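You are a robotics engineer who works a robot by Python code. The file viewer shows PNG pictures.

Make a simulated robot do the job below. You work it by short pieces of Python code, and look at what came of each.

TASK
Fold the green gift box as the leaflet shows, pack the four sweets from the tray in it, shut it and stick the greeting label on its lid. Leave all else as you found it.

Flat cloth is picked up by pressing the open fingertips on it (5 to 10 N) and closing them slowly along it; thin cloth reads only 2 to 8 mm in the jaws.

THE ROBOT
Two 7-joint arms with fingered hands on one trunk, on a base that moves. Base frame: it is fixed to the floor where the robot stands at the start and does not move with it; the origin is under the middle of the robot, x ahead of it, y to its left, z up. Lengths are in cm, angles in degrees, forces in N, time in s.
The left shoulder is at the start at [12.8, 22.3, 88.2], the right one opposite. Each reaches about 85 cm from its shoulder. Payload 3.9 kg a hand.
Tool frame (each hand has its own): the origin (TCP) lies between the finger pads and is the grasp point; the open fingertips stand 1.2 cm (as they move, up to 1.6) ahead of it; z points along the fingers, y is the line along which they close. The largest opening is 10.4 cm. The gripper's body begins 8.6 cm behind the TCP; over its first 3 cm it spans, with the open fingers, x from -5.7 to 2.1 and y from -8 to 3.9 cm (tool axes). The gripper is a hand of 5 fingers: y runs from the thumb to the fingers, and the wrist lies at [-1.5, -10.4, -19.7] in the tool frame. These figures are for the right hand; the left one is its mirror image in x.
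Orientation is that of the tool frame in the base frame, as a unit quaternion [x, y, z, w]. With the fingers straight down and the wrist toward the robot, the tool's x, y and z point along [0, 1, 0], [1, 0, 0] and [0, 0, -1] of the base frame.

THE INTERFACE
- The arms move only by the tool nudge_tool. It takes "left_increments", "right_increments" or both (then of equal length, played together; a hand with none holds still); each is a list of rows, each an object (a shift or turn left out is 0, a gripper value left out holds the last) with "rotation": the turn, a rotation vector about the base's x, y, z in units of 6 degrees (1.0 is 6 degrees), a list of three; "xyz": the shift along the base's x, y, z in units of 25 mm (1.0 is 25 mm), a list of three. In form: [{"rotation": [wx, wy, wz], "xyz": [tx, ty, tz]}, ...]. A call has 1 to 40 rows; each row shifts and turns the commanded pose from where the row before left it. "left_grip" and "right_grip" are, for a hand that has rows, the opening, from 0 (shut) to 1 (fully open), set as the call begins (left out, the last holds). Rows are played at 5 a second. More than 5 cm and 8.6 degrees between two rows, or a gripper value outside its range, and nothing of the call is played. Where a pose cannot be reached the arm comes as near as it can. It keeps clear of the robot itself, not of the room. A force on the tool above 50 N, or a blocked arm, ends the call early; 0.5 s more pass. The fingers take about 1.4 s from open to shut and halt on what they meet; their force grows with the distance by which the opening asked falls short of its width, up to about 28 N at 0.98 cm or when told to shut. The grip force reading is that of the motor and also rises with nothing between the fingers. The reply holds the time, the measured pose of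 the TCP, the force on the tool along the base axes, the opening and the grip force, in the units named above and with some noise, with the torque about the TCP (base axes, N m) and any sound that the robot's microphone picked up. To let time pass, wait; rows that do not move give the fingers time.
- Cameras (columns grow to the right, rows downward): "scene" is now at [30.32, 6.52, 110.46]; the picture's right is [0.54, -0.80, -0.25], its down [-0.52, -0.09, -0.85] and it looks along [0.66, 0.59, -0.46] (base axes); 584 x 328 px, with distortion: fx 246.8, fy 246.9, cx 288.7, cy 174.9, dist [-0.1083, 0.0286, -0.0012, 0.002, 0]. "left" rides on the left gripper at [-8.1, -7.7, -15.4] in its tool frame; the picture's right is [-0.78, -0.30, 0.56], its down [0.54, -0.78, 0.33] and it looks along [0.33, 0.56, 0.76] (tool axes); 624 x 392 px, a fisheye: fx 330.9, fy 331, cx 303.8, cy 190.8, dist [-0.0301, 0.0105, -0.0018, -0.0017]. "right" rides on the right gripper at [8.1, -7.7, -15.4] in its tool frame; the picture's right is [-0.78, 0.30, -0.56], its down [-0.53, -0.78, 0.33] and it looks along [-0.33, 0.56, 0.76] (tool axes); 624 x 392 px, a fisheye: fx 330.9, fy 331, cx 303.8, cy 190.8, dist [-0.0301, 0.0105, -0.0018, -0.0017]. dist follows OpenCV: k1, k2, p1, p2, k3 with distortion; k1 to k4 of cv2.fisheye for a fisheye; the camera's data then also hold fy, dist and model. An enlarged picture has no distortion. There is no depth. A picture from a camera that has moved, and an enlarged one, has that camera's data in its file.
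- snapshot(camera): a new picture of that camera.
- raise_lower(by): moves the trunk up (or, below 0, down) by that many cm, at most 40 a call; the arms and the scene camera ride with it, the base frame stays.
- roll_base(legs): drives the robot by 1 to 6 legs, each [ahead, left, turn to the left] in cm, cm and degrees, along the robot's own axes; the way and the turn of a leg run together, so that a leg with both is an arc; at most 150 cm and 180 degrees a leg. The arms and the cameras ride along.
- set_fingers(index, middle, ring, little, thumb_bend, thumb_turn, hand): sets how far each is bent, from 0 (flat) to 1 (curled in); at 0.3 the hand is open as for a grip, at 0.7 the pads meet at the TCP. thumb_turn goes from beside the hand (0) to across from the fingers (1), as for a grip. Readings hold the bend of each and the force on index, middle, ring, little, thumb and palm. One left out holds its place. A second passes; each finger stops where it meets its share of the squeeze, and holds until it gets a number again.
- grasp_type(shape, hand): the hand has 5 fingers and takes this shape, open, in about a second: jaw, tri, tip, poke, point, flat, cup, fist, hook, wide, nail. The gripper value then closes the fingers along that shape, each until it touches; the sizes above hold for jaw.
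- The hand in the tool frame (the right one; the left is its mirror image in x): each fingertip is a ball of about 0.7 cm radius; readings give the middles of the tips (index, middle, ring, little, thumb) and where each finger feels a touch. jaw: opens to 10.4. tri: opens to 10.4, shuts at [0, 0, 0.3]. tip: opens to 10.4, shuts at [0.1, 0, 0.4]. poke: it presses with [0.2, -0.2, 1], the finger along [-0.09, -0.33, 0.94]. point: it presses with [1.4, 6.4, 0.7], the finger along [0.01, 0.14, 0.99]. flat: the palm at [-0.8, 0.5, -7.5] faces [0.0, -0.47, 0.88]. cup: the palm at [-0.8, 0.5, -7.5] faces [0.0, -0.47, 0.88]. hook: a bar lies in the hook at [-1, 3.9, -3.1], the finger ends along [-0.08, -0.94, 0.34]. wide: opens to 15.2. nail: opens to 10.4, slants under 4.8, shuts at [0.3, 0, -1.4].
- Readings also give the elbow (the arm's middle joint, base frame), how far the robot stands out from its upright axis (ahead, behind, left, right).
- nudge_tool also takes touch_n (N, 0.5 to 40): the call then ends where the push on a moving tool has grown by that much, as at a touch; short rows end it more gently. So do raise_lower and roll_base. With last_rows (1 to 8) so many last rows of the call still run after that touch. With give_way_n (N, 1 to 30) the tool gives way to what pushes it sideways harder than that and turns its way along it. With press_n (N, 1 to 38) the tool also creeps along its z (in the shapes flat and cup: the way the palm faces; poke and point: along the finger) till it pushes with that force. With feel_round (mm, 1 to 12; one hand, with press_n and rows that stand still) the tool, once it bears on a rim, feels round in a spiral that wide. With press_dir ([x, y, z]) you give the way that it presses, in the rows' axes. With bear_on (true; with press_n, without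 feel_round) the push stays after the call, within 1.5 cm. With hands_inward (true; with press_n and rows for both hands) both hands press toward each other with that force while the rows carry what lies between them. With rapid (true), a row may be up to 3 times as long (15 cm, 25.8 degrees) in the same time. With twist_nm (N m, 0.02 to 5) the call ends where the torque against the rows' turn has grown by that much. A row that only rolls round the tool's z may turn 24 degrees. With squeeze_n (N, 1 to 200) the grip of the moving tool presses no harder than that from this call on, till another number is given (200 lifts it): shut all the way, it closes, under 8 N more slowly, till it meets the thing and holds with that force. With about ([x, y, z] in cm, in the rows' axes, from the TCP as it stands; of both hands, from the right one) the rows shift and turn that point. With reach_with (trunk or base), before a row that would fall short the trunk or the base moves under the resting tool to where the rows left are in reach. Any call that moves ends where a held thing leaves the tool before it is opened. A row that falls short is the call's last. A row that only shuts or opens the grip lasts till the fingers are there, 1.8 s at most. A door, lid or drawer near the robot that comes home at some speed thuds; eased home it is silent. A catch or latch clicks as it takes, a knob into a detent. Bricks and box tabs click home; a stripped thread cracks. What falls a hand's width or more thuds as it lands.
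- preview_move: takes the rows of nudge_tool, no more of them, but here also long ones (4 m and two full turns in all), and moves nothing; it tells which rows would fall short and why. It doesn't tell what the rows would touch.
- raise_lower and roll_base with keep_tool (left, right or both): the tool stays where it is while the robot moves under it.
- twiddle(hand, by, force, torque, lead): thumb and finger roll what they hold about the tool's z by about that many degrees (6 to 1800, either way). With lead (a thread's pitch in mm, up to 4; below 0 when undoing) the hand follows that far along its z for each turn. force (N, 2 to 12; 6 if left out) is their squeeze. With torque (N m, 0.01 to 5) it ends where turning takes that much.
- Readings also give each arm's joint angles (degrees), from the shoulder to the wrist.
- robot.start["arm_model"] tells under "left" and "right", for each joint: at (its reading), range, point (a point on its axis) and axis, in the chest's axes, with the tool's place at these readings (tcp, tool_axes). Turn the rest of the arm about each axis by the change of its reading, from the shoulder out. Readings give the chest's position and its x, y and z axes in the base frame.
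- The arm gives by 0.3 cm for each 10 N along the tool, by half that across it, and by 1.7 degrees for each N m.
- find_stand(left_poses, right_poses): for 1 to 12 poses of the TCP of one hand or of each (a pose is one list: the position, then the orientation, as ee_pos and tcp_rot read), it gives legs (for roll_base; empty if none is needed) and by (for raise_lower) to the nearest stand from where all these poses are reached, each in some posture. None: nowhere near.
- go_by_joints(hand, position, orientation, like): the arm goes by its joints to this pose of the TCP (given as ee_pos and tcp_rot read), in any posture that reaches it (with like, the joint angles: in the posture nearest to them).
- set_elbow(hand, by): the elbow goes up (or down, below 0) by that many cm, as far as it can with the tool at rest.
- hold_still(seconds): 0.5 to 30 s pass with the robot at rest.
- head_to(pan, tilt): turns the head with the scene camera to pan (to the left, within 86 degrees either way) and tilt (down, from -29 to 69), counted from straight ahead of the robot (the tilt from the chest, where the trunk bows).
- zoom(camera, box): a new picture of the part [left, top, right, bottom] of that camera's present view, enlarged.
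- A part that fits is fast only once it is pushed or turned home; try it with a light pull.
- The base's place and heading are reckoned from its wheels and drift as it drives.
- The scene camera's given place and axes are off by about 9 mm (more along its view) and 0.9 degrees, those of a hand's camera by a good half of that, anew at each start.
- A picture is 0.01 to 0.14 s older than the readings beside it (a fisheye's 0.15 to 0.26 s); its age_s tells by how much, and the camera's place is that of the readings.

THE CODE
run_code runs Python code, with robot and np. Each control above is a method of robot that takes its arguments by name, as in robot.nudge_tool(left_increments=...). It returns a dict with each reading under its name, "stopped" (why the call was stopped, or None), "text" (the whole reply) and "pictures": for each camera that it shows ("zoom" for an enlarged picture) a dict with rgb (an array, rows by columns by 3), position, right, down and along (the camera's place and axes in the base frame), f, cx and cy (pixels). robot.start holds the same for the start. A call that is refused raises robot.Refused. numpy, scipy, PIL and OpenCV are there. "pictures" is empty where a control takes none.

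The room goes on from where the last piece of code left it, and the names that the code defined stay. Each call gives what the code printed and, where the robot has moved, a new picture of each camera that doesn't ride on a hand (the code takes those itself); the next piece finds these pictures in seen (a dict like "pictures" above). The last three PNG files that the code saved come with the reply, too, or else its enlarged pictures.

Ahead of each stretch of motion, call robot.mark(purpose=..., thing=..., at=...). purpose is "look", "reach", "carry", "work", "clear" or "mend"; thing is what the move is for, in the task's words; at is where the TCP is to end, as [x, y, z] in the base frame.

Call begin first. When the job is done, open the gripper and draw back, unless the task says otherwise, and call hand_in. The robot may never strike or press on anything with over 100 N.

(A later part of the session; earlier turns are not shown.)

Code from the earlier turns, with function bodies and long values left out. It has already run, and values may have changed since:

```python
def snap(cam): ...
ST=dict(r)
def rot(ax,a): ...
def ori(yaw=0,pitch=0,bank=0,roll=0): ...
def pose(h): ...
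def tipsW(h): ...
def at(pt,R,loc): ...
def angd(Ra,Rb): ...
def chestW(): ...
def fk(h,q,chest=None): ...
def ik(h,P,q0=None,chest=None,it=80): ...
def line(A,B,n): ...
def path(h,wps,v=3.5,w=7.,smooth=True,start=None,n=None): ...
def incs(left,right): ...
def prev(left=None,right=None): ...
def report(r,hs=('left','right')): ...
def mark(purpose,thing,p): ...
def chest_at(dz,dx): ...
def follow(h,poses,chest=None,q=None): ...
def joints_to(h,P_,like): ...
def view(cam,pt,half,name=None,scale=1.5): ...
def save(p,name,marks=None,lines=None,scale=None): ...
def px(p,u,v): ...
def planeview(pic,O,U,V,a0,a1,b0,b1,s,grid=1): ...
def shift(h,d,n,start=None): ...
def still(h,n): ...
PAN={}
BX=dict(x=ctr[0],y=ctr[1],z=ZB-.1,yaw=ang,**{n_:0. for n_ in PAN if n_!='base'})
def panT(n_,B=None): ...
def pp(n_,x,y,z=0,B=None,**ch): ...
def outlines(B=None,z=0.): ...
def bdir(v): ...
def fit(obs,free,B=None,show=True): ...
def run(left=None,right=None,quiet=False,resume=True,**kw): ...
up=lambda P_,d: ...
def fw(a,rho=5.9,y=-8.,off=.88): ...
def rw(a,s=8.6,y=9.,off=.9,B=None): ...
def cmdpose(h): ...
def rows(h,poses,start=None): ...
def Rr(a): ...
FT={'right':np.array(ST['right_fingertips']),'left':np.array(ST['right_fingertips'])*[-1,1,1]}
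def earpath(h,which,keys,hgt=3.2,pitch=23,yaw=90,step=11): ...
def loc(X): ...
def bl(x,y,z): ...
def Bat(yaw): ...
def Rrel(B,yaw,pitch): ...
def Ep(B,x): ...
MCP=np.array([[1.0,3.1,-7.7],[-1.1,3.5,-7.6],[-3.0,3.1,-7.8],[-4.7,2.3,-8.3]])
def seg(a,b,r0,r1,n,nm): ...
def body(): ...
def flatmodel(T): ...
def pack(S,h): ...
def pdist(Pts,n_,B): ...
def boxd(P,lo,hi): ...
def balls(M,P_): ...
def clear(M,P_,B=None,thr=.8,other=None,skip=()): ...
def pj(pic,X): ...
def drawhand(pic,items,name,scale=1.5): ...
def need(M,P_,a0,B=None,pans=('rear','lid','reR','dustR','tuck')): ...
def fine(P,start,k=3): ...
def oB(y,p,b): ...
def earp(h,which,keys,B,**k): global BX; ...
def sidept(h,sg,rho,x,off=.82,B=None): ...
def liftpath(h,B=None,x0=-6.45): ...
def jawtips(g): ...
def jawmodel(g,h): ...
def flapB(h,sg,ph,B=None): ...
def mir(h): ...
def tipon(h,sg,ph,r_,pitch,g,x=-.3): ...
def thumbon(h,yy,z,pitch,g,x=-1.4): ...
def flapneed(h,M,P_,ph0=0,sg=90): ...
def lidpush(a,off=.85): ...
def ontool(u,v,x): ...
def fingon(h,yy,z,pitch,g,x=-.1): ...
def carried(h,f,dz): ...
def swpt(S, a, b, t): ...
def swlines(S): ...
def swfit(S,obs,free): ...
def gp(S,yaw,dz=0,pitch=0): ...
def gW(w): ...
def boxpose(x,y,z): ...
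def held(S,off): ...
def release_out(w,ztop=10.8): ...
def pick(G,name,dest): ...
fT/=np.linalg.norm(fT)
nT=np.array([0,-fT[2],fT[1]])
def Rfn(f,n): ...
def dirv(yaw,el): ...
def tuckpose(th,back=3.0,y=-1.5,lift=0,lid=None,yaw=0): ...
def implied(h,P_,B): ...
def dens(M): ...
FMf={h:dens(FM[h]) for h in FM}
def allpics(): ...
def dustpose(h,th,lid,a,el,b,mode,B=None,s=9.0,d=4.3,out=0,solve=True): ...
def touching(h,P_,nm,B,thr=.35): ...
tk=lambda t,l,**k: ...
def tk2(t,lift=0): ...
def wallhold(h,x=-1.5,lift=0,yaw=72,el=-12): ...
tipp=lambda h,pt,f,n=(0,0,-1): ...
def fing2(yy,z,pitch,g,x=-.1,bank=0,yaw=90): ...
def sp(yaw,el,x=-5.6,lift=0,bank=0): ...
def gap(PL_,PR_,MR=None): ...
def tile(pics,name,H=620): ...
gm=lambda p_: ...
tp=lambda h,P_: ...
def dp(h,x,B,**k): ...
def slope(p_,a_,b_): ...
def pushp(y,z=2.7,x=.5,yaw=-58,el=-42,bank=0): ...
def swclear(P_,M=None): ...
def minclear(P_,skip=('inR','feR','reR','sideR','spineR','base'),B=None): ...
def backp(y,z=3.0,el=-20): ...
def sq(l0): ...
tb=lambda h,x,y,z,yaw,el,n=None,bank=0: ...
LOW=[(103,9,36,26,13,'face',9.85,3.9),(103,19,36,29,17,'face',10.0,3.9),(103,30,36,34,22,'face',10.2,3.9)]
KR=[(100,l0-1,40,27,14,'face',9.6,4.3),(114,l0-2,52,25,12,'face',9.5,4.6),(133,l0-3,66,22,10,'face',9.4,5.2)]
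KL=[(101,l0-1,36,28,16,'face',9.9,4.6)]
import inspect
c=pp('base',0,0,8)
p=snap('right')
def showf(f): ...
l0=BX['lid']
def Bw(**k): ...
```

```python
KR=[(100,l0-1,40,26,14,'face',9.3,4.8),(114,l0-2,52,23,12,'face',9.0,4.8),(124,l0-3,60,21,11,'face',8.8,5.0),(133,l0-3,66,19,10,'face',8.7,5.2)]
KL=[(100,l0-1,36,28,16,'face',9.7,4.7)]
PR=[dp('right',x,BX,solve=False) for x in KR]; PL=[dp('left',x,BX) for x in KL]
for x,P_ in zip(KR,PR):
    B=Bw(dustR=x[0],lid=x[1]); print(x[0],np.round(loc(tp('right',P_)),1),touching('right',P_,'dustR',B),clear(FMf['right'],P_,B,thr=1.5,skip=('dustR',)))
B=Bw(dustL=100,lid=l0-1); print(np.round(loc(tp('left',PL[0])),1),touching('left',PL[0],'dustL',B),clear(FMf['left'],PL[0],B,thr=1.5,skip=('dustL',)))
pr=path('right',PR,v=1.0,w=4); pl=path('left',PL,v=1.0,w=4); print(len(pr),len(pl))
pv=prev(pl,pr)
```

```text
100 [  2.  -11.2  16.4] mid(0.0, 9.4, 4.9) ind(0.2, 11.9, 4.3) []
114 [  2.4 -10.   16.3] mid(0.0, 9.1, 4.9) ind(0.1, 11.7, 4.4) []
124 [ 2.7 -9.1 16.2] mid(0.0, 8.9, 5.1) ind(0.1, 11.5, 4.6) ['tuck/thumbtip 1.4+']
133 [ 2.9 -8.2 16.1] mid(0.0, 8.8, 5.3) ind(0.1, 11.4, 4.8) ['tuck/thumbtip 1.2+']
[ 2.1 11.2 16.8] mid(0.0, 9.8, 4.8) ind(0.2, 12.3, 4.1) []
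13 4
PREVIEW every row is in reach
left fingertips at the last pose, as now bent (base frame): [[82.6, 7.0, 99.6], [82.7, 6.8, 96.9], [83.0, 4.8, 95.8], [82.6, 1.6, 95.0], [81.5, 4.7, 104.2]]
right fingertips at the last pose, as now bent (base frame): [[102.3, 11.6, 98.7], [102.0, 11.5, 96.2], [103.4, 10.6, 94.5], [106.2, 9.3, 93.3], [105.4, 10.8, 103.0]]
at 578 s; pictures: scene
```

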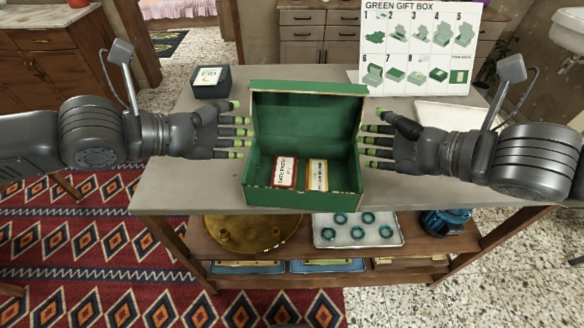

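```python
mark('work','right dust flap of the gift box',PR[-1][0])
r=run(pl,pr+[pr[-1]]*4)
print(np.round(loc(tipsW('left')),1)); print(np.round(loc(tipsW('right')),1))
c=pp('base',0,0,12)
p=view('scene',c,24); save(p,'a.png',lines=outlines(Bw(dustR=133,dustL=100,lid=l0-2)),scale=1.5)
p=snap('left'); save(p,'b.png',lines=outlines(Bw(dustR=133,dustL=100,lid=l0-2)),scale=1.5)
p=snap('right'); save(p,'c.png',lines=outlines(Bw(dustR=133,dustL=100,lid=l0-2)),scale=1.5)
```

```text
t 581.2 stopped: None
  >> left_mean force: [-0.68, -0.66, -0.21]
  >> left_touch: [-, [0.94, 10.64, -1.43], -, -, -]
  >> right_mean force: [1.73, -0.23, 0.31]
  >> right_touch: [-, [-0.58, 11.34, -1.75], -, -, -]
  >> left joints allow a turn about the tool's z of: [360.0, -130.0]
  >> right joints allow a turn about the tool's z of: [140.0, -160.0]
  >> heard: click, click
  >> stops so far: 1, the hardest at 54 N
  left p [ 39.15   5.2  103.16] z [-0.01 -0.99 -0.11] y [ 0.85  0.05 -0.52] F [ 0.91  0.86 -0.4 ] w 9.61 ff [0.0, 0.9, 0.1, 0.0, 0.0, 0.0]
  right p [ 36.89 -12.9  101.08] z [-0.34  0.94 -0.08] y [ 0.88  0.29 -0.37] F [-0.3 -1.9  0.2] w 9.6 ff [0.0, 1.5, 0.0, 0.0, 0.0, 0.0]
[[ 2.4 11.5 19.3]
 [ 2.  11.2 16.8]
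 [ 0.2 11.6 15.4]
 [-2.9 12.6 14.8]
 [ 0.4 13.1 23.9]]
[[  3.   -8.7  18.7]
 [  2.8  -8.3  16.1]
 [  1.8  -9.6  14.4]
 [ -0.1 -12.1  13.2]
 [  1.5 -11.5  22.9]]
at 581 s; pictures: scene, a.png, b.png, c.png
```

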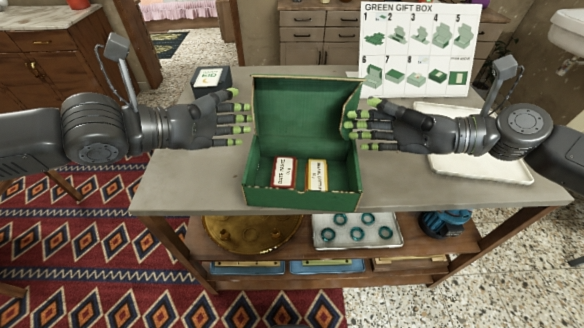

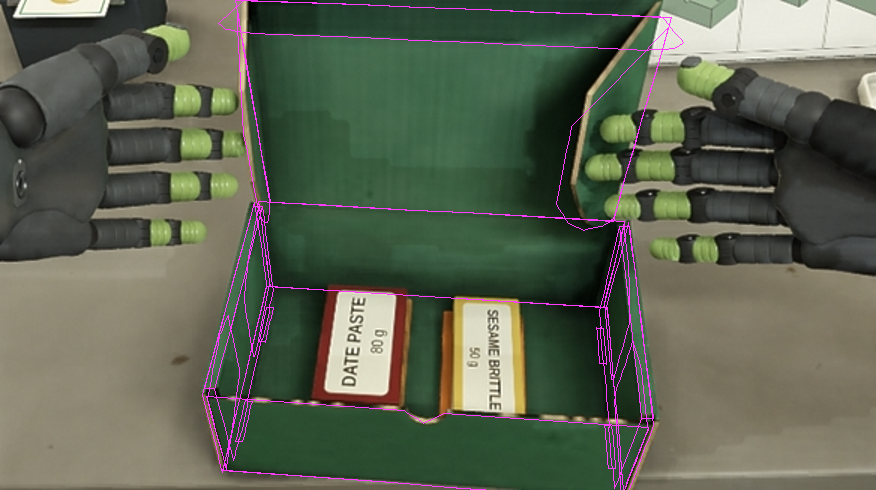

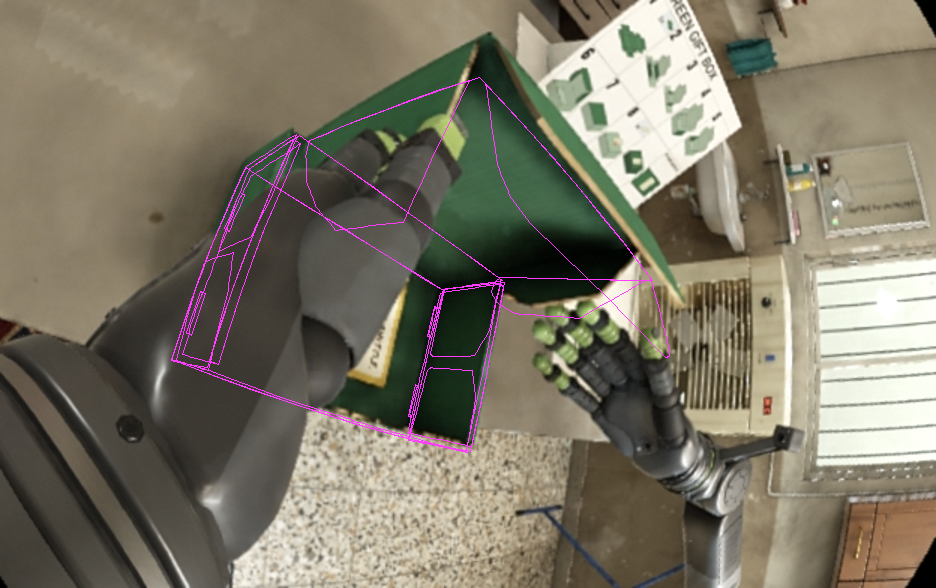

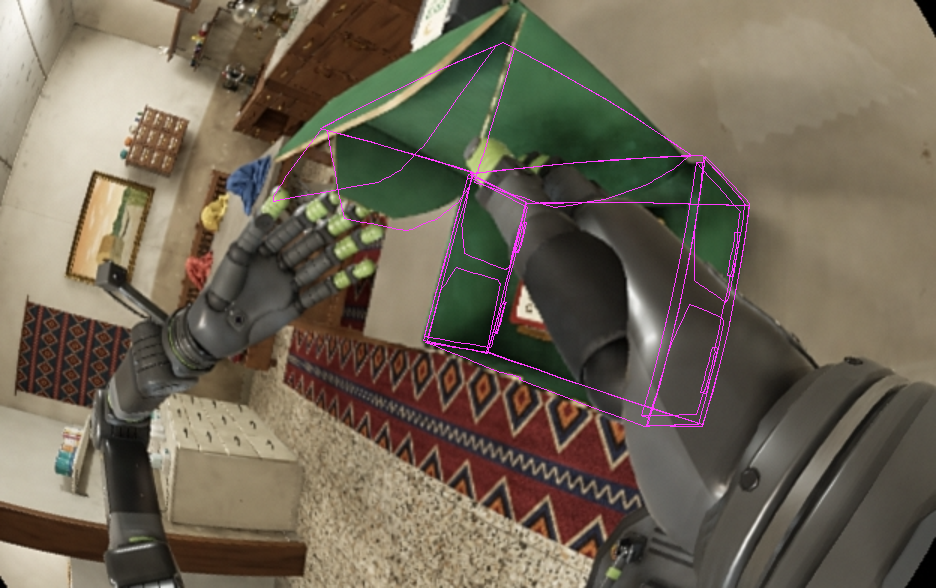

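```python
pa=view('scene',pp('base',0,11.5,3),9); pb=view('scene',pp('base',0,-11.5,3),9)
pc=view('right',pp('base',0,11.5,3),9); pd=view('left',pp('base',0,-11.5,3),9)
tile([pa,pb],'a.png'); tile([pc,pd],'b.png')
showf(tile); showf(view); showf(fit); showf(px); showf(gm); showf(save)
```

```text
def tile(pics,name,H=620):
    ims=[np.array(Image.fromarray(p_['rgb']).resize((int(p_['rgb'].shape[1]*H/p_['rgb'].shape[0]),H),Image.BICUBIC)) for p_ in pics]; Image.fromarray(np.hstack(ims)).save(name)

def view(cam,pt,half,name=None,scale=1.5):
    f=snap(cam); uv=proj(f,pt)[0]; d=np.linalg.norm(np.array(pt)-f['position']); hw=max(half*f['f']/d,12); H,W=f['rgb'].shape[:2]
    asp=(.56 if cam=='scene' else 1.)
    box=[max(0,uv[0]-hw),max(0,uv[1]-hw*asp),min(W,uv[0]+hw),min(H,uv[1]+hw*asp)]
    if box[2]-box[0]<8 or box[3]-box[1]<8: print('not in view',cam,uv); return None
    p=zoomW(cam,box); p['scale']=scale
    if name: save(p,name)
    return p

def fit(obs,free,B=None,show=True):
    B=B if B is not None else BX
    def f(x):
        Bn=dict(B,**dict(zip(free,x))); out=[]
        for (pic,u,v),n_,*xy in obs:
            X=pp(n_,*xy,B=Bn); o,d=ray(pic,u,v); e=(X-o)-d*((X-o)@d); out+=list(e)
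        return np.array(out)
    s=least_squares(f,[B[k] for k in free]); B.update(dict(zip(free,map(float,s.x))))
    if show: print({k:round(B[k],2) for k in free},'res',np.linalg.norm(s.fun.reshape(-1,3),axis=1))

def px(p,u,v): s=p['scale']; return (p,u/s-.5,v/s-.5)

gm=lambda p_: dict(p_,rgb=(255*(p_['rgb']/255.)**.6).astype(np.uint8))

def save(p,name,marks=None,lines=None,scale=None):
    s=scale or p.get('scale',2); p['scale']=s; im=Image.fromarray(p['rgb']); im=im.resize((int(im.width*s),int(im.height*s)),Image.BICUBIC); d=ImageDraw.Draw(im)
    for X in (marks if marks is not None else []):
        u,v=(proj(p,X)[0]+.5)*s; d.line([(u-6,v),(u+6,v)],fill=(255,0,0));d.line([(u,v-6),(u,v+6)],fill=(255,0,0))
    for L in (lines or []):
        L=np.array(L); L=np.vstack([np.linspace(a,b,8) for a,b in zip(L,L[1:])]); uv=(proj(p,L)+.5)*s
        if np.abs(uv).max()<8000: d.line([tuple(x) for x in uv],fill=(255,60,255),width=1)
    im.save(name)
at 581 s; pictures: b.png
```

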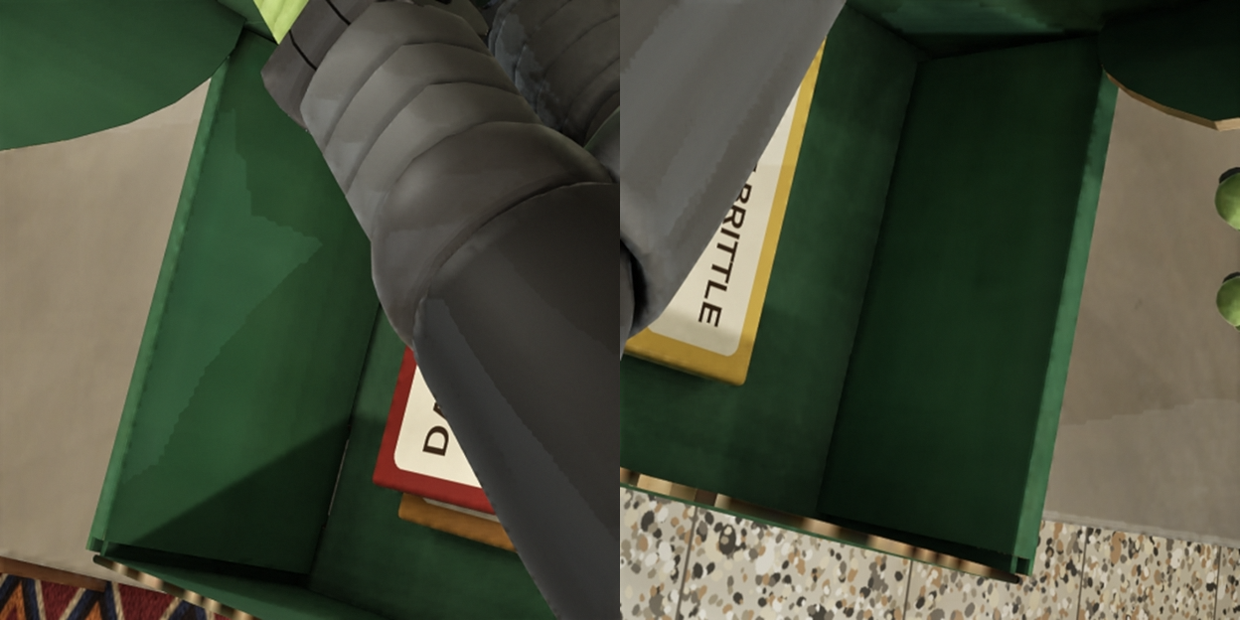

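```python
tile([gm(pa),gm(pb)],'c.png',H=500)
pe=view('scene',pp('base',0,0,4),15); save(gm(pe),'d.png',scale=1.8)
```

```text
at 581 s; pictures: c.png, d.png
```

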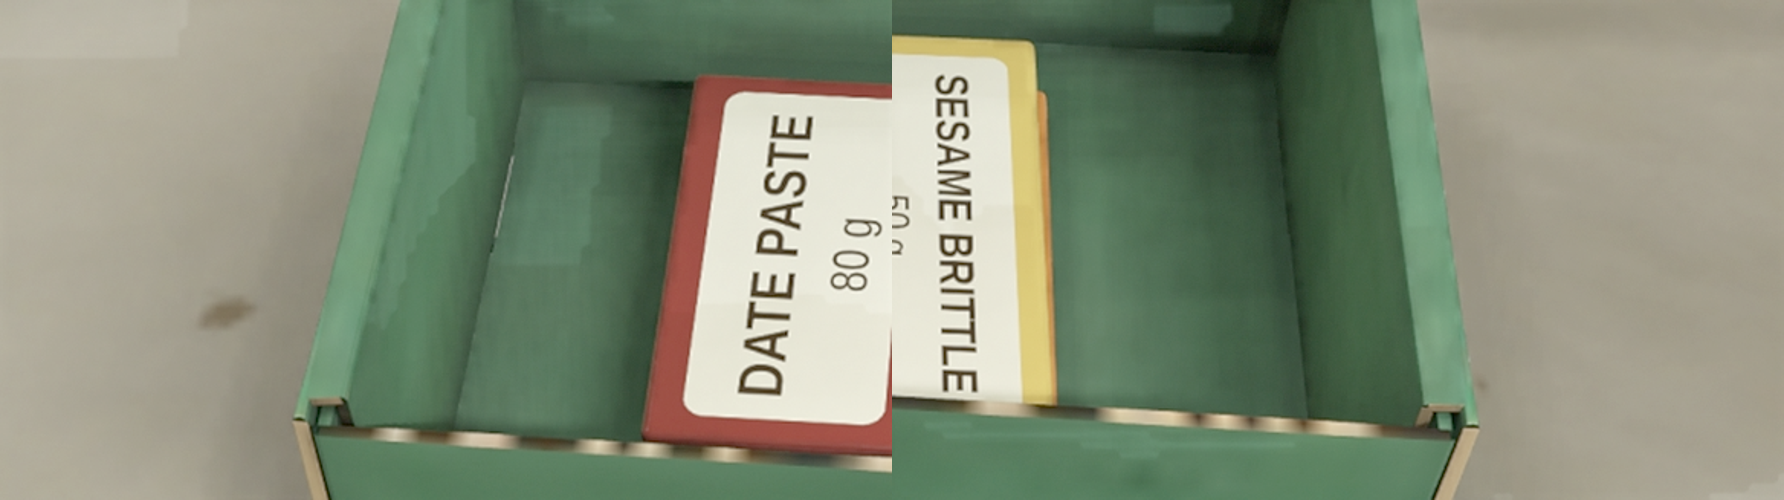

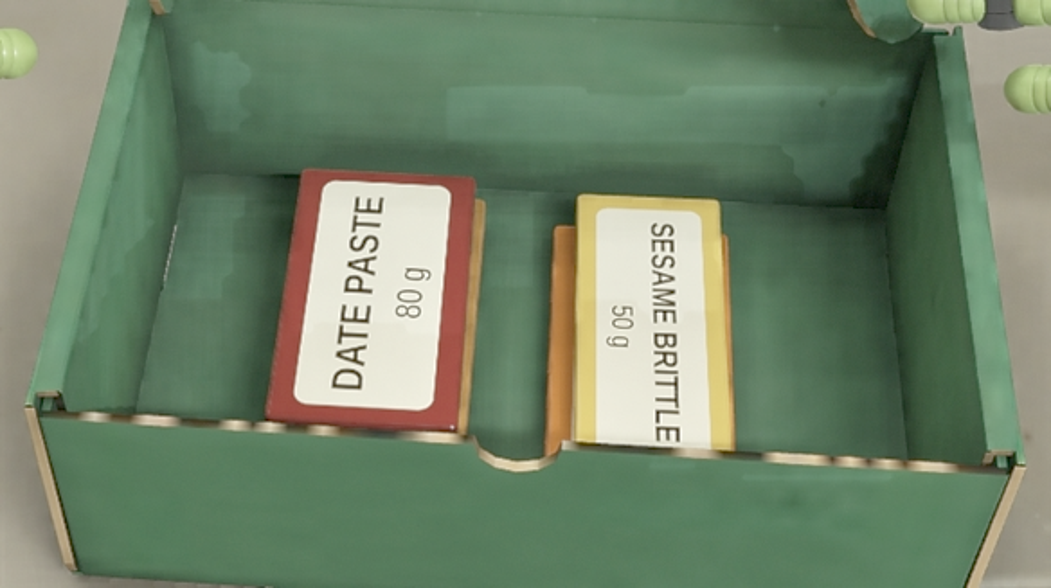

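```python
pS=view('scene',pp('base',0,0,13),30); save(gm(pS),'a.png',scale=2); pS['scale']=2
pL=snap('left'); save(gm(pL),'b.png',scale=2); pL['scale']=2
print(PAN['dustR'],PAN['tuck'],PAN['lid'],PAN['rear'],PAN['front'],sep='\n')
```

```text
('lid', (0, -11.15), (-1, 0, 0), [(15.85, -11.15), (16.1, -12.4), (17.3, -14.4), (19.4, -16.3), (22.3, -17.95), (27.9, -17.95), (30.3, -11.15)])
('lid', (30.9, 0), (0, -1, 0), [(30.9, -10.7), (36.4, -10.7), (37.6, -10.1), (38.1, -8.8), (38.1, 8.8), (37.6, 10.1), (36.4, 10.7), (30.9, 10.7)])
('rear', (15.65, 0), (0, -1, 0), [(15.65, -11.15), (30.9, -11.15), (30.9, 11.15), (15.65, 11.15)])
('base', (7.87, 0), (0, -1, 0), [(7.87, -11.9), (15.65, -11.9), (15.65, 11.9), (7.87, 11.9)])
('base', (-7.87, 0), (0, 1, 0), [(-7.87, -11.9), (-15.6, -11.9), (-15.6, -1.1), (-14.5, 0), (-15.6, 1.1), (-15.6, 11.9), (-7.87, 11.9)])
at 581 s; pictures: a.png, b.png
```

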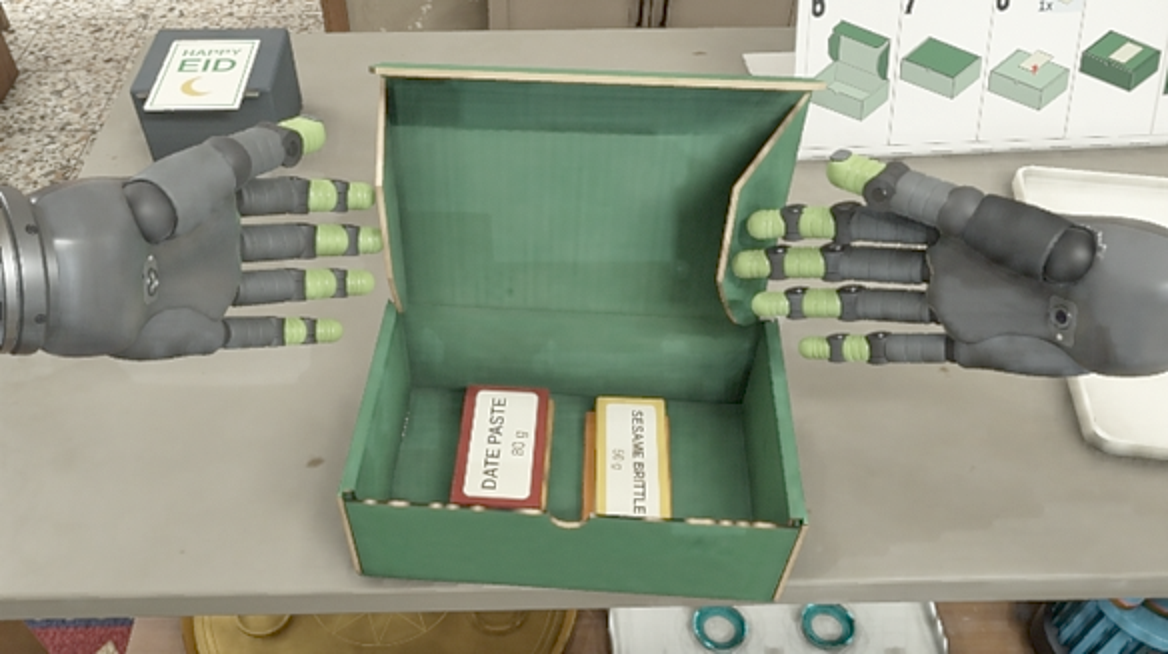

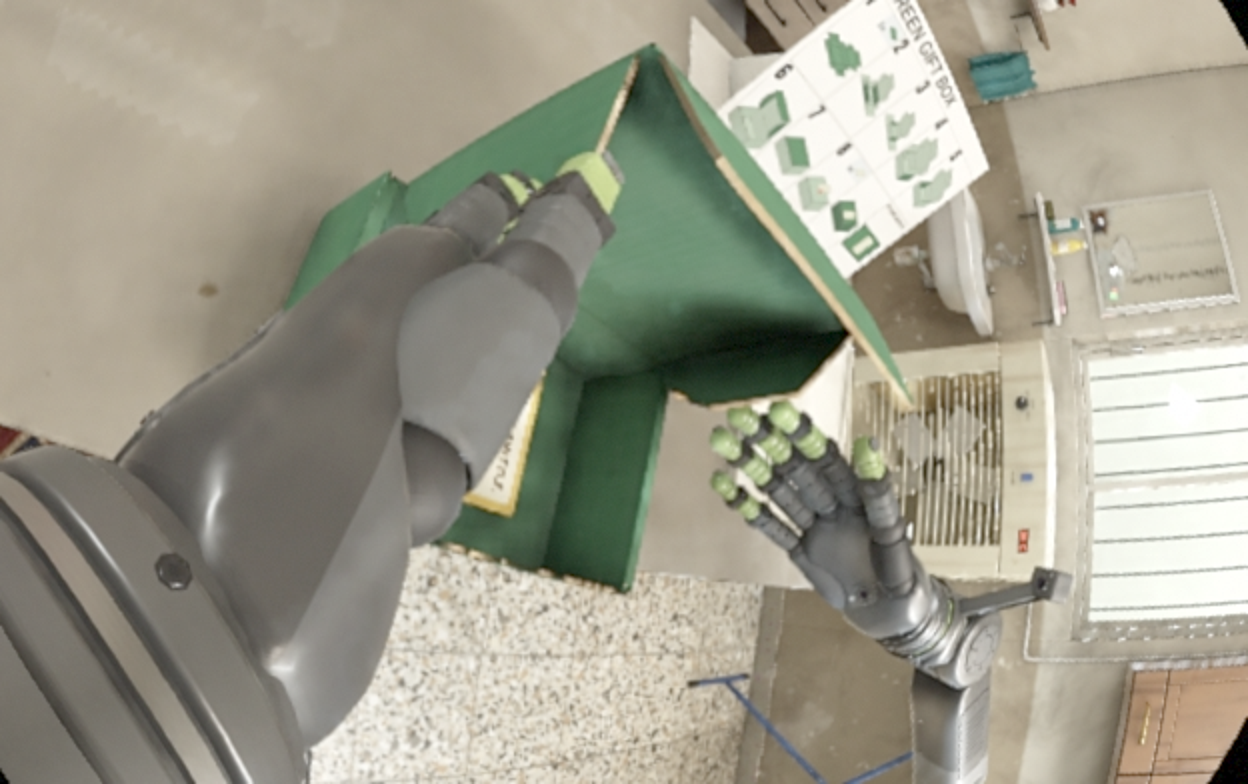

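```python
B=dict(BX)
obs=[(px(pS,735,188),'dustR',27.9,-17.95),(px(pS,720,280),'dustR',22.3,-17.95),(px(pS,380,186),'dustL',27.9,17.95),(px(pS,389,268),'dustL',22.3,17.95),
(px(pS,361,571),'base',-7.87,12.15),(px(pS,777,599),'base',-7.87,-12.15),(px(pS,342,494),'base',-7.87,12.15,7.75),(px(pS,805,525),'base',-7.87,-12.15,7.75),
(px(pL,651,47),'lid',30.9,11.15),(px(pL,850,335),'lid',30.9,-11.15),(px(pL,797,393),'dustR',27.9,-17.95),(px(pL,405,184),'lid',15.65,11.15),(px(pL,390,174),'base',7.87,12.15,7.75),(px(pL,720,163),'tuck',38.1,8.8),(px(pL,910,400),'tuck',38.1,-8.8)]
fit(obs,['x','y','yaw','rear','lid','tuck','dustR','dustL'],B=B)
save(gm(pS),'a.png',lines=outlines(B),scale=2)
```

```text
{'x': 44.75, 'y': -2.97, 'yaw': -5.29, 'rear': 88.39, 'lid': -2.17, 'tuck': 67.19, 'dustR': 122.31, 'dustL': 98.54} res [0.2  0.14 0.32 0.28 0.23 0.42 0.26 0.38 0.15 1.5  0.21 0.12 0.1  1.17 0.34]
at 581 s; pictures: a.png
```

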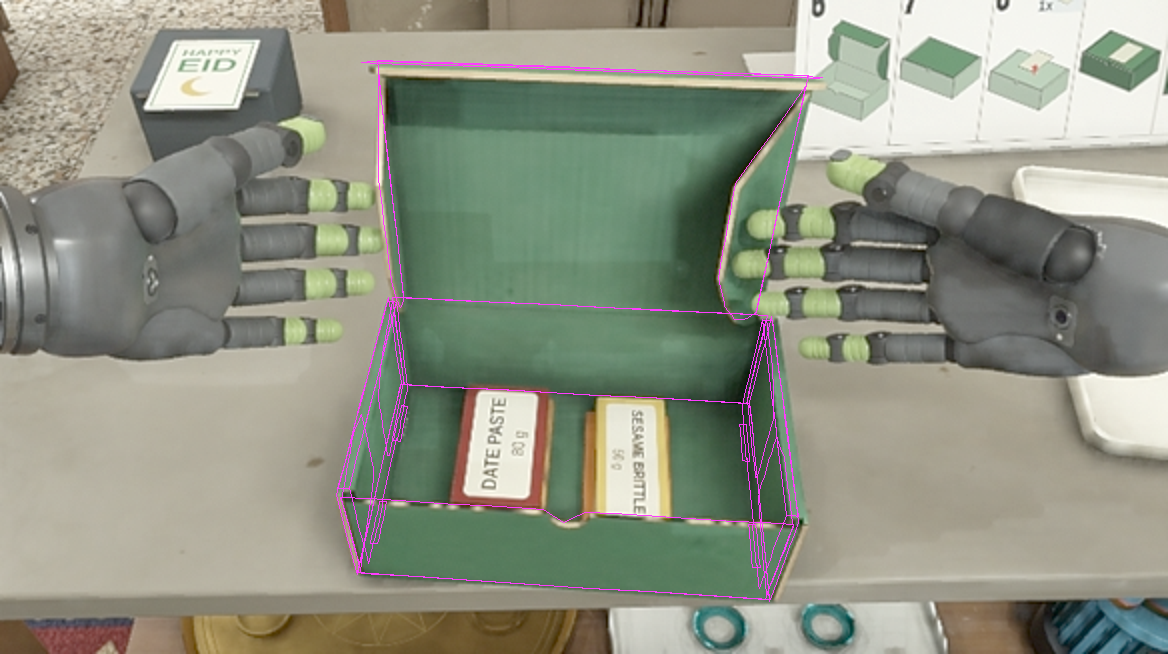

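```python
BX.update(B)
print(touching('right',pose('right'),'dustR',BX,thr=.8),'|',touching('left',pose('left'),'dustL',BX,thr=.8))
x=(134,-4,68,19,10,'face',8.5,5.6)
P1=dp('right',x,BX,solve=False); Bn=Bw(dustR=134,lid=-4)
print(np.round(loc(tp('right',pose('right'))),1),np.round(loc(tp('right',P1)),1),touching('right',P1,'dustR',Bn),clear(FMf['right'],P1,Bn,thr=1.5,skip=('dustR',)))
```

```text
mid(0.2, 8.0, 6.6) ind(0.5, 10.6, 6.5) | mid(-0.1, 8.6, 6.8) ind(0.1, 11.2, 6.6)
[ 2.6 -8.6 16.1] [ 4.4 -7.9 16.8] mid(0.0, 8.6, 5.7) []
at 581 s; pictures: none, as the robot has not moved
```

```python
Rb=panT('base')[0]
P0=pose('right'); t0=tp('right',P0)
Rn=rot('z',4)@P0[1]
P1=at(t0+Rb@np.array([1.2,1.1,.1]),Rn,FT['right'][1])
mark('work','right dust flap of the gift box',P1[0])
pr=line(P0,P1,4)
r=run(None,pr+[pr[-1]]*16)
pS=view('scene',pp('base',0,0,13),30); save(gm(pS),'a.png',scale=2,lines=outlines(Bw(dustR=133,lid=-3.5))); pS['scale']=2
```

```text
t 585.7 stopped: None
  >> left_mean force: [-0.78, -0.5, 0.14]
  >> left_touch: [-, [0.94, 10.46, -1.07], -, -, -]
  >> right_mean force: [1.29, -0.33, 0.3]
  >> right_touch: [[1.63, 10.4, -2.39], [-0.65, 11.11, -1.95], -, -, -]
  >> right joints allow a turn about the tool's z of: [130.0, -150.0]
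  >> stops so far: 1, the hardest at 54 N
  right p [ 38.16 -12.52 100.93] z [-0.41  0.91 -0.08] y [ 0.86  0.36 -0.37] F [-1.13 -0.58 -0.1 ] w 9.6 ff [0.8, 0.8, 0.1, 0.0, 0.0, 0.1]
at 586 s; pictures: scene, a.png
```

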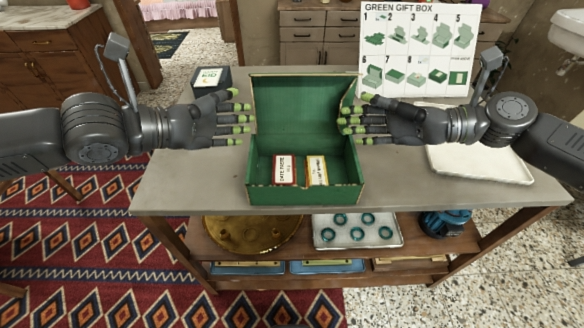

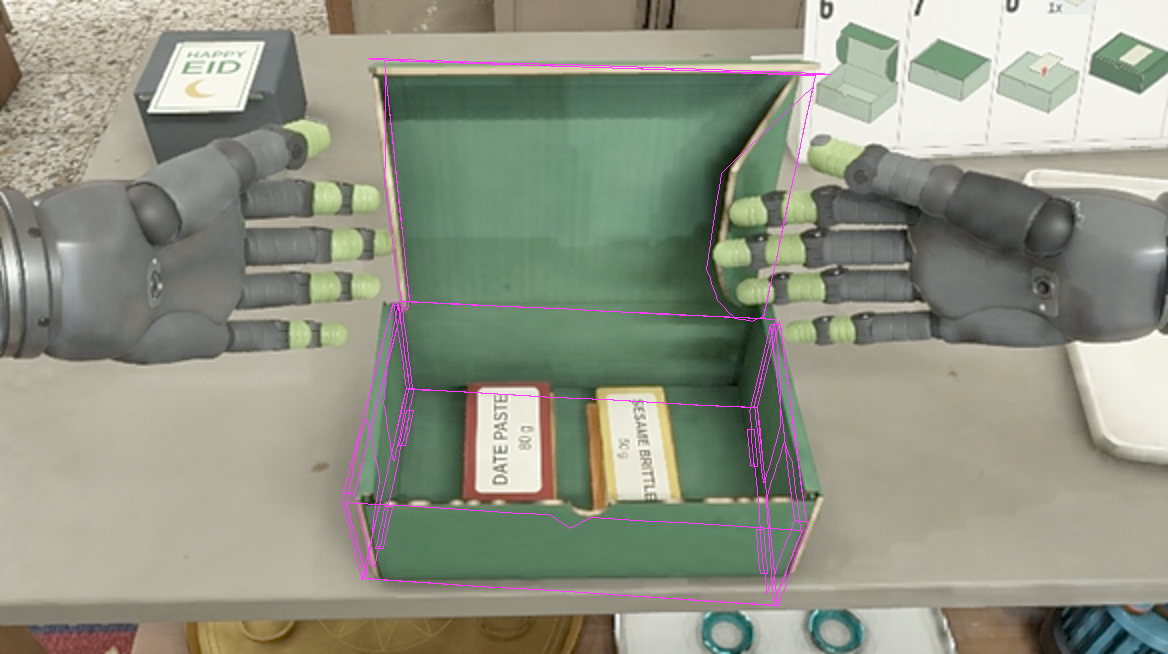

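```python
save(gm(pS),'a.png',scale=2)
pL=snap('left'); save(gm(pL),'b.png',scale=2); pL['scale']=2
pR=snap('right'); save(gm(pR),'c.png',scale=2); pR['scale']=2
```

```text
at 586 s; pictures: a.png, b.png, c.png
```

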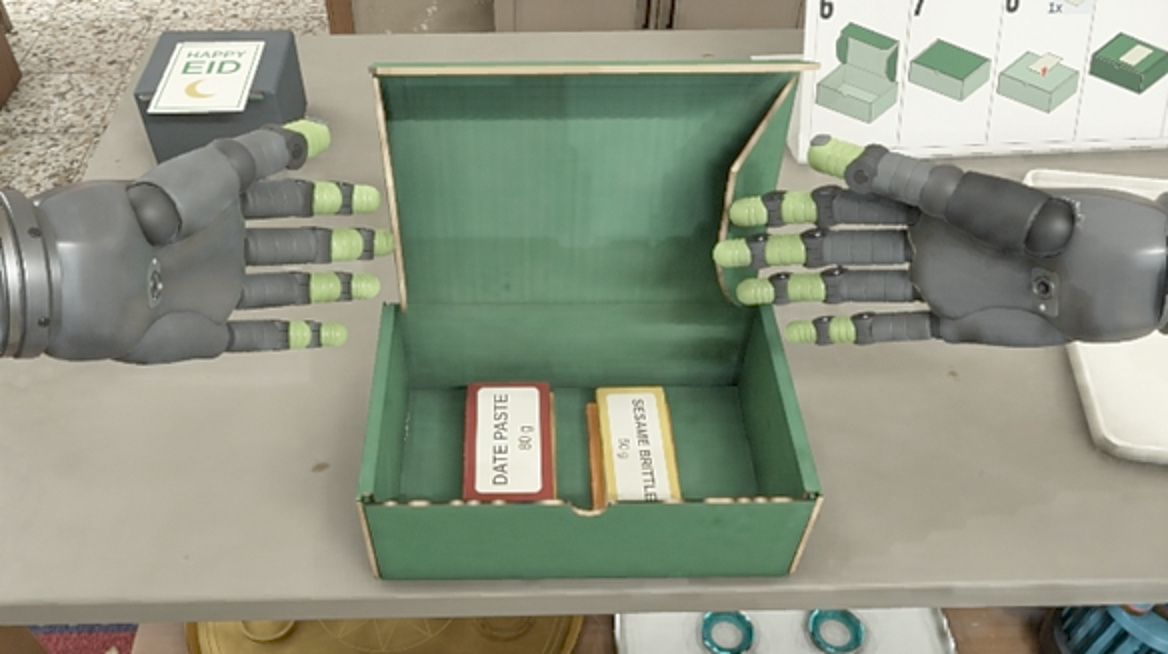

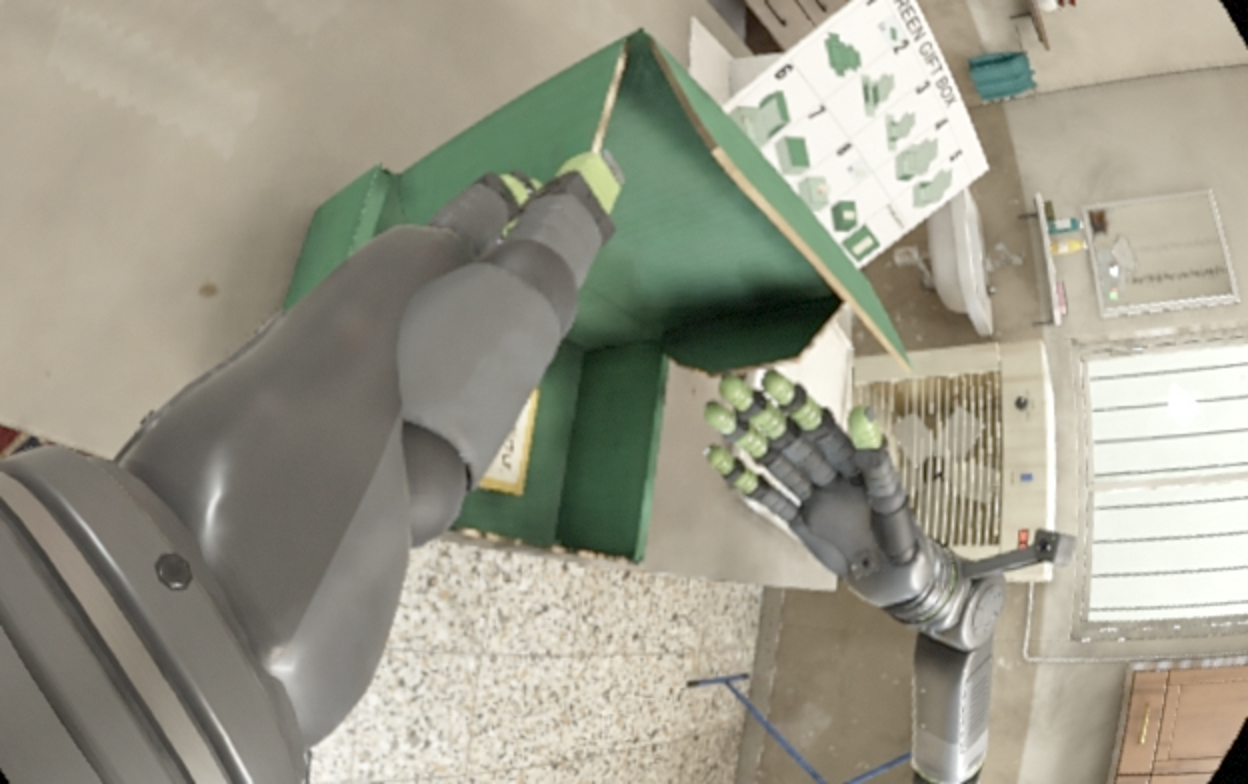

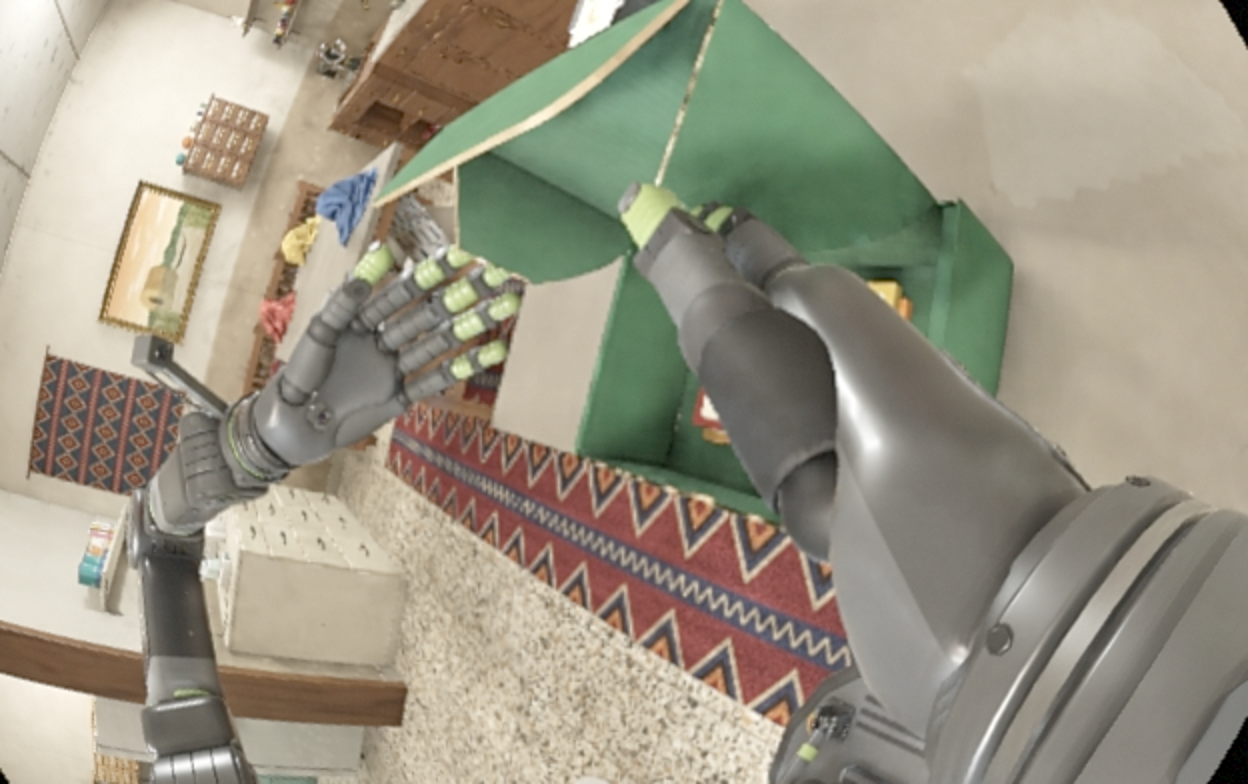

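```python
B=dict(BX)
obs=[(px(pS,733,172),'dustR',27.9,-17.95),(px(pS,385,189),'dustL',27.9,17.95),(px(pS,401,272),'dustL',22.3,17.95),
(px(pS,377,577),'base',-7.87,12.15),(px(pS,792,574),'base',-7.87,-12.15),(px(pS,360,498),'base',-7.87,12.15,7.75),(px(pS,821,496),'base',-7.87,-12.15,7.75),
(px(pL,640,32),'lid',30.9,11.15),(px(pL,797,360),'dustR',27.9,-17.95),(px(pL,720,376),'dustR',22.3,-17.95),(px(pL,396,175),'lid',15.65,11.15),(px(pL,381,166),'base',7.87,12.15,7.75),(px(pL,910,366),'tuck',38.1,-8.8),
(px(pR,959,201),'base',7.87,-12.15,7.75),(px(pR,1013,262),'base',7.87,-12.15,0),(px(pR,458,250),'dustL',27.9,17.95),(px(pR,533,283),'dustL',22.3,17.95),(px(pR,380,202),'tuck',38.1,8.8)]
fit(obs,['x','y','yaw','rear','lid','tuck','dustR','dustL'],B=B)
save(gm(pS),'a.png',lines=outlines(B),scale=2)
save(gm(pR),'c.png',lines=outlines(B),scale=2)
BX.update(B)
print(touching('right',pose('right'),'dustR',BX,thr=.8),'|',touching('left',pose('left'),'dustL',BX,thr=.8))
print(np.round(loc(tp('left',pose('left'))),1),np.round(loc(tp('right',pose('right'))),1))
```

```text
{'x': 45.75, 'y': -3.19, 'yaw': 0.22, 'rear': 88.14, 'lid': -1.82, 'tuck': 68.41, 'dustR': 123.84, 'dustL': 98.75} res [0.27 0.31 0.36 0.26 0.22 0.19 0.19 0.07 0.21 0.52 0.2  0.41 0.44 0.39 0.26 0.42 0.42 0.33]
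mid(0.2, 7.8, 7.7) ind(0.4, 10.4, 7.6) | mid(-0.1, 8.6, 6.8) ind(0.1, 11.2, 6.5)
[ 2.  10.9 16.8] [ 1.9 -7.5 16. ]
at 586 s; pictures: a.png, c.png
```

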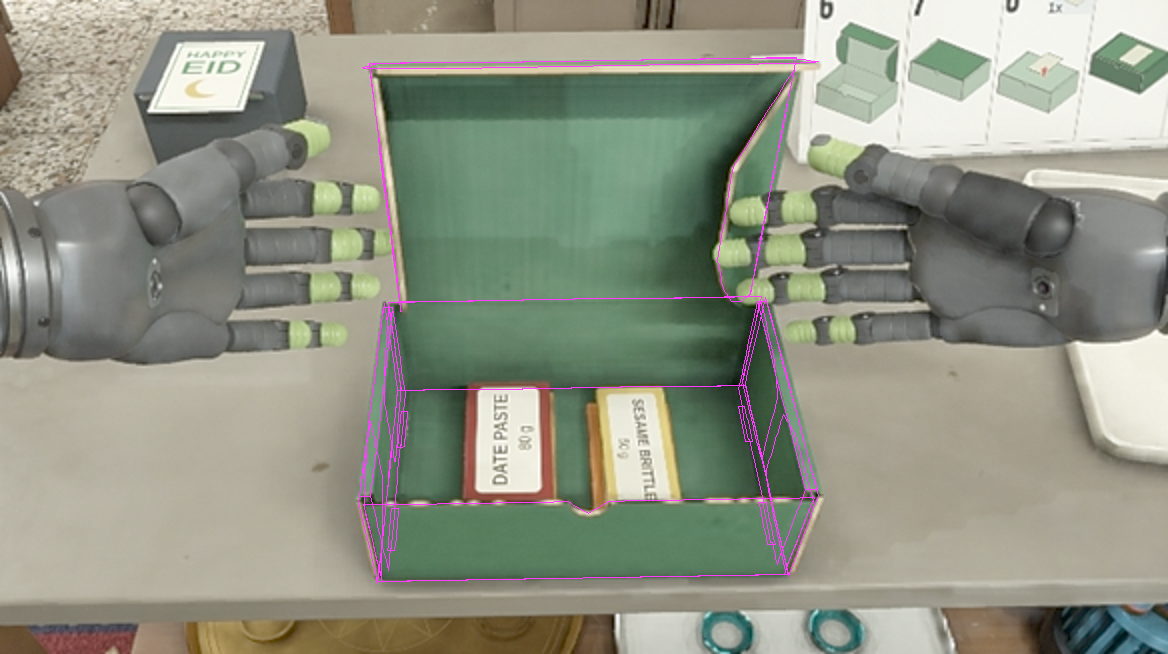

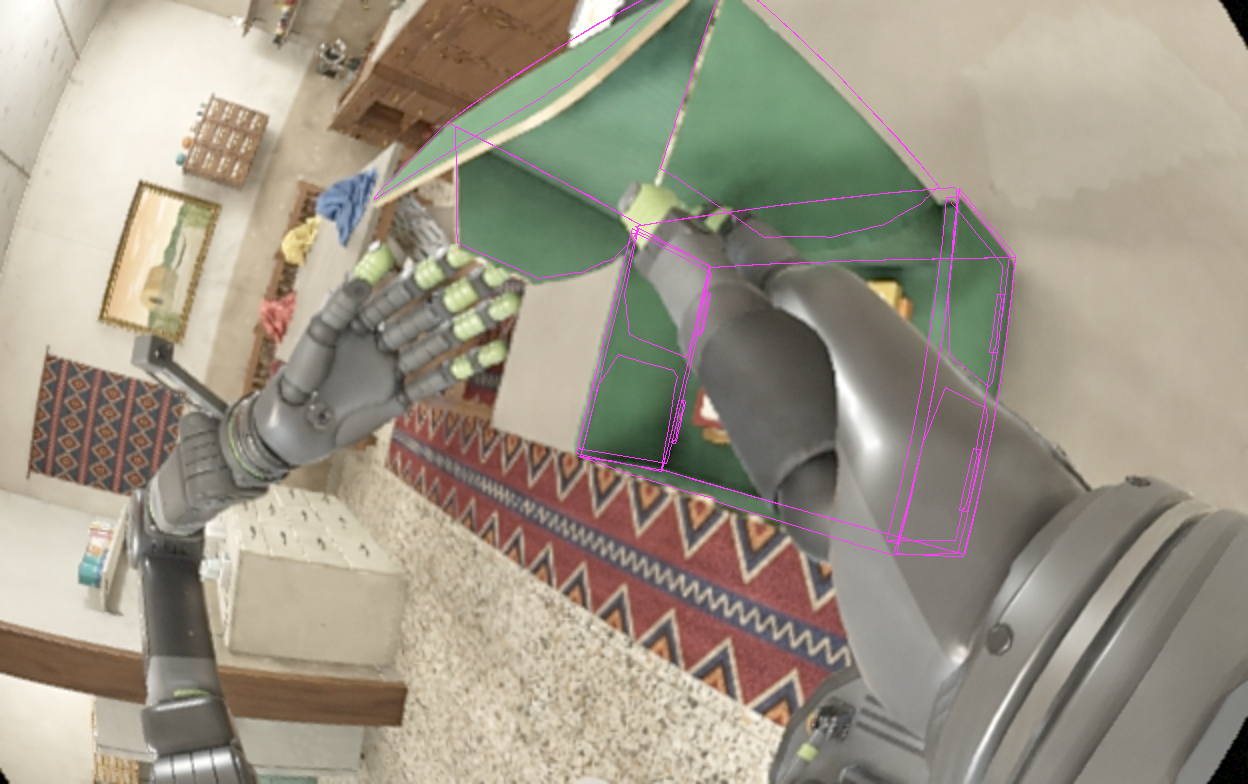

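```python
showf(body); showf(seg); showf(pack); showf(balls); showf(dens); print(MCP)
JM=jawmodel(1.,'right'); JMf=JM
def jl(lid,pitch,a,g=1.,y=-1.2,B=None,yaw=0,press=0):
    B=dict(B or BX); B['lid']=lid; M=jawmodel(g,'right'); R=ori(B['yaw']+yaw,pitch)
    n=-panT('lid',B)[0][:,2]
    P_=at(pp('lid',30.9-a,y,-.82,B)+n*4,R,jawtips(g)[1])
    fm=np.array([s.startswith(('index','middle','ringf')) for s in M[2]])
    for k in range(60):
        d=(pdist(balls(M,P_),'lid',B)[0]-M[1])[fm].min()
        if abs(d)<.01: break
        P_=up(P_,-n*d)
    return up(P_,-n*press)
for lid,pitch,a in [(0,40,.3),(10,38,1.),(20,33,1.6),(30,26,2.),(40,20,2.3),(52,13,2.5),(57,13,2.5)]:
    B=Bw(lid=lid,dustR=94,dustL=103,tuck=67); P_=jl(lid,pitch,a)
    print(lid,pitch,np.round(P_[0],1),'wrist',np.round(P_[0]+P_[1]@[-1.5,-10.4,-19.7],1),clear(JM,P_,B,thr=2.0))
print(ST['right_joint angles'],chestW())
```

```text
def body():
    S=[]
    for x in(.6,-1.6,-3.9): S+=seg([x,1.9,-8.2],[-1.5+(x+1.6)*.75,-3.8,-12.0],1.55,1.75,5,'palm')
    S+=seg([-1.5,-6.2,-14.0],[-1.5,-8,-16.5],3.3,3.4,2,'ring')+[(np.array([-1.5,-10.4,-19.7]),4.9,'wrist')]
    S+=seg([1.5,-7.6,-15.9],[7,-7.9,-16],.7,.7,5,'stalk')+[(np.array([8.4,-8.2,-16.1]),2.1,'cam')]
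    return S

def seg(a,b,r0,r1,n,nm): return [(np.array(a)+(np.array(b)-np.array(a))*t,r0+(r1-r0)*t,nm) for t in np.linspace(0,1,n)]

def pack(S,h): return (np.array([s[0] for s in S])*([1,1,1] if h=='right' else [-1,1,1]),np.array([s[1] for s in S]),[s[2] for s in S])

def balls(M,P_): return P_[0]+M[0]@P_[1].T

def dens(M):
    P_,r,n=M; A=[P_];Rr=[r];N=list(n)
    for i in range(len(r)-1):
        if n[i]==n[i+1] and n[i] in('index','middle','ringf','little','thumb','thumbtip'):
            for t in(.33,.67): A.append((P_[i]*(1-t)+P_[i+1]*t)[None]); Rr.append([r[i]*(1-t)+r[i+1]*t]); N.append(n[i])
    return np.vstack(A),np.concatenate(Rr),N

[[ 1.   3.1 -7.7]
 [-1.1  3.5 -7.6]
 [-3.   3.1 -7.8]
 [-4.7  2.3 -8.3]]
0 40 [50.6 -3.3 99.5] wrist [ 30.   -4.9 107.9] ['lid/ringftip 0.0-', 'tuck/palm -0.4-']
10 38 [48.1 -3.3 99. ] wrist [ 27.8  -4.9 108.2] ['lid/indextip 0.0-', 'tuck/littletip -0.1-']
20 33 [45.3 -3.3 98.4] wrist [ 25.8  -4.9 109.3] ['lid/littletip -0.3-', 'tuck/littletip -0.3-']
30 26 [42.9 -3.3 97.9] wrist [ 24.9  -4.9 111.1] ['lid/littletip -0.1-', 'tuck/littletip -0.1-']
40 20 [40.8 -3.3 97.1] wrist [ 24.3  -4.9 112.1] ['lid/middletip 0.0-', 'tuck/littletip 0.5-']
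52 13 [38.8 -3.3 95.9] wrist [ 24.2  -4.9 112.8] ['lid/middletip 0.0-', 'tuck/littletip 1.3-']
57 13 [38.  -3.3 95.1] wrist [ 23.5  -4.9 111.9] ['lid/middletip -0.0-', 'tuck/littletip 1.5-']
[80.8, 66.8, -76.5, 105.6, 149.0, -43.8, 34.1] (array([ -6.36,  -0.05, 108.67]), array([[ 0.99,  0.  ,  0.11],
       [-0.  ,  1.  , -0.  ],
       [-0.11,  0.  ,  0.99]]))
at 586 s; pictures: none, as the robot has not moved
```

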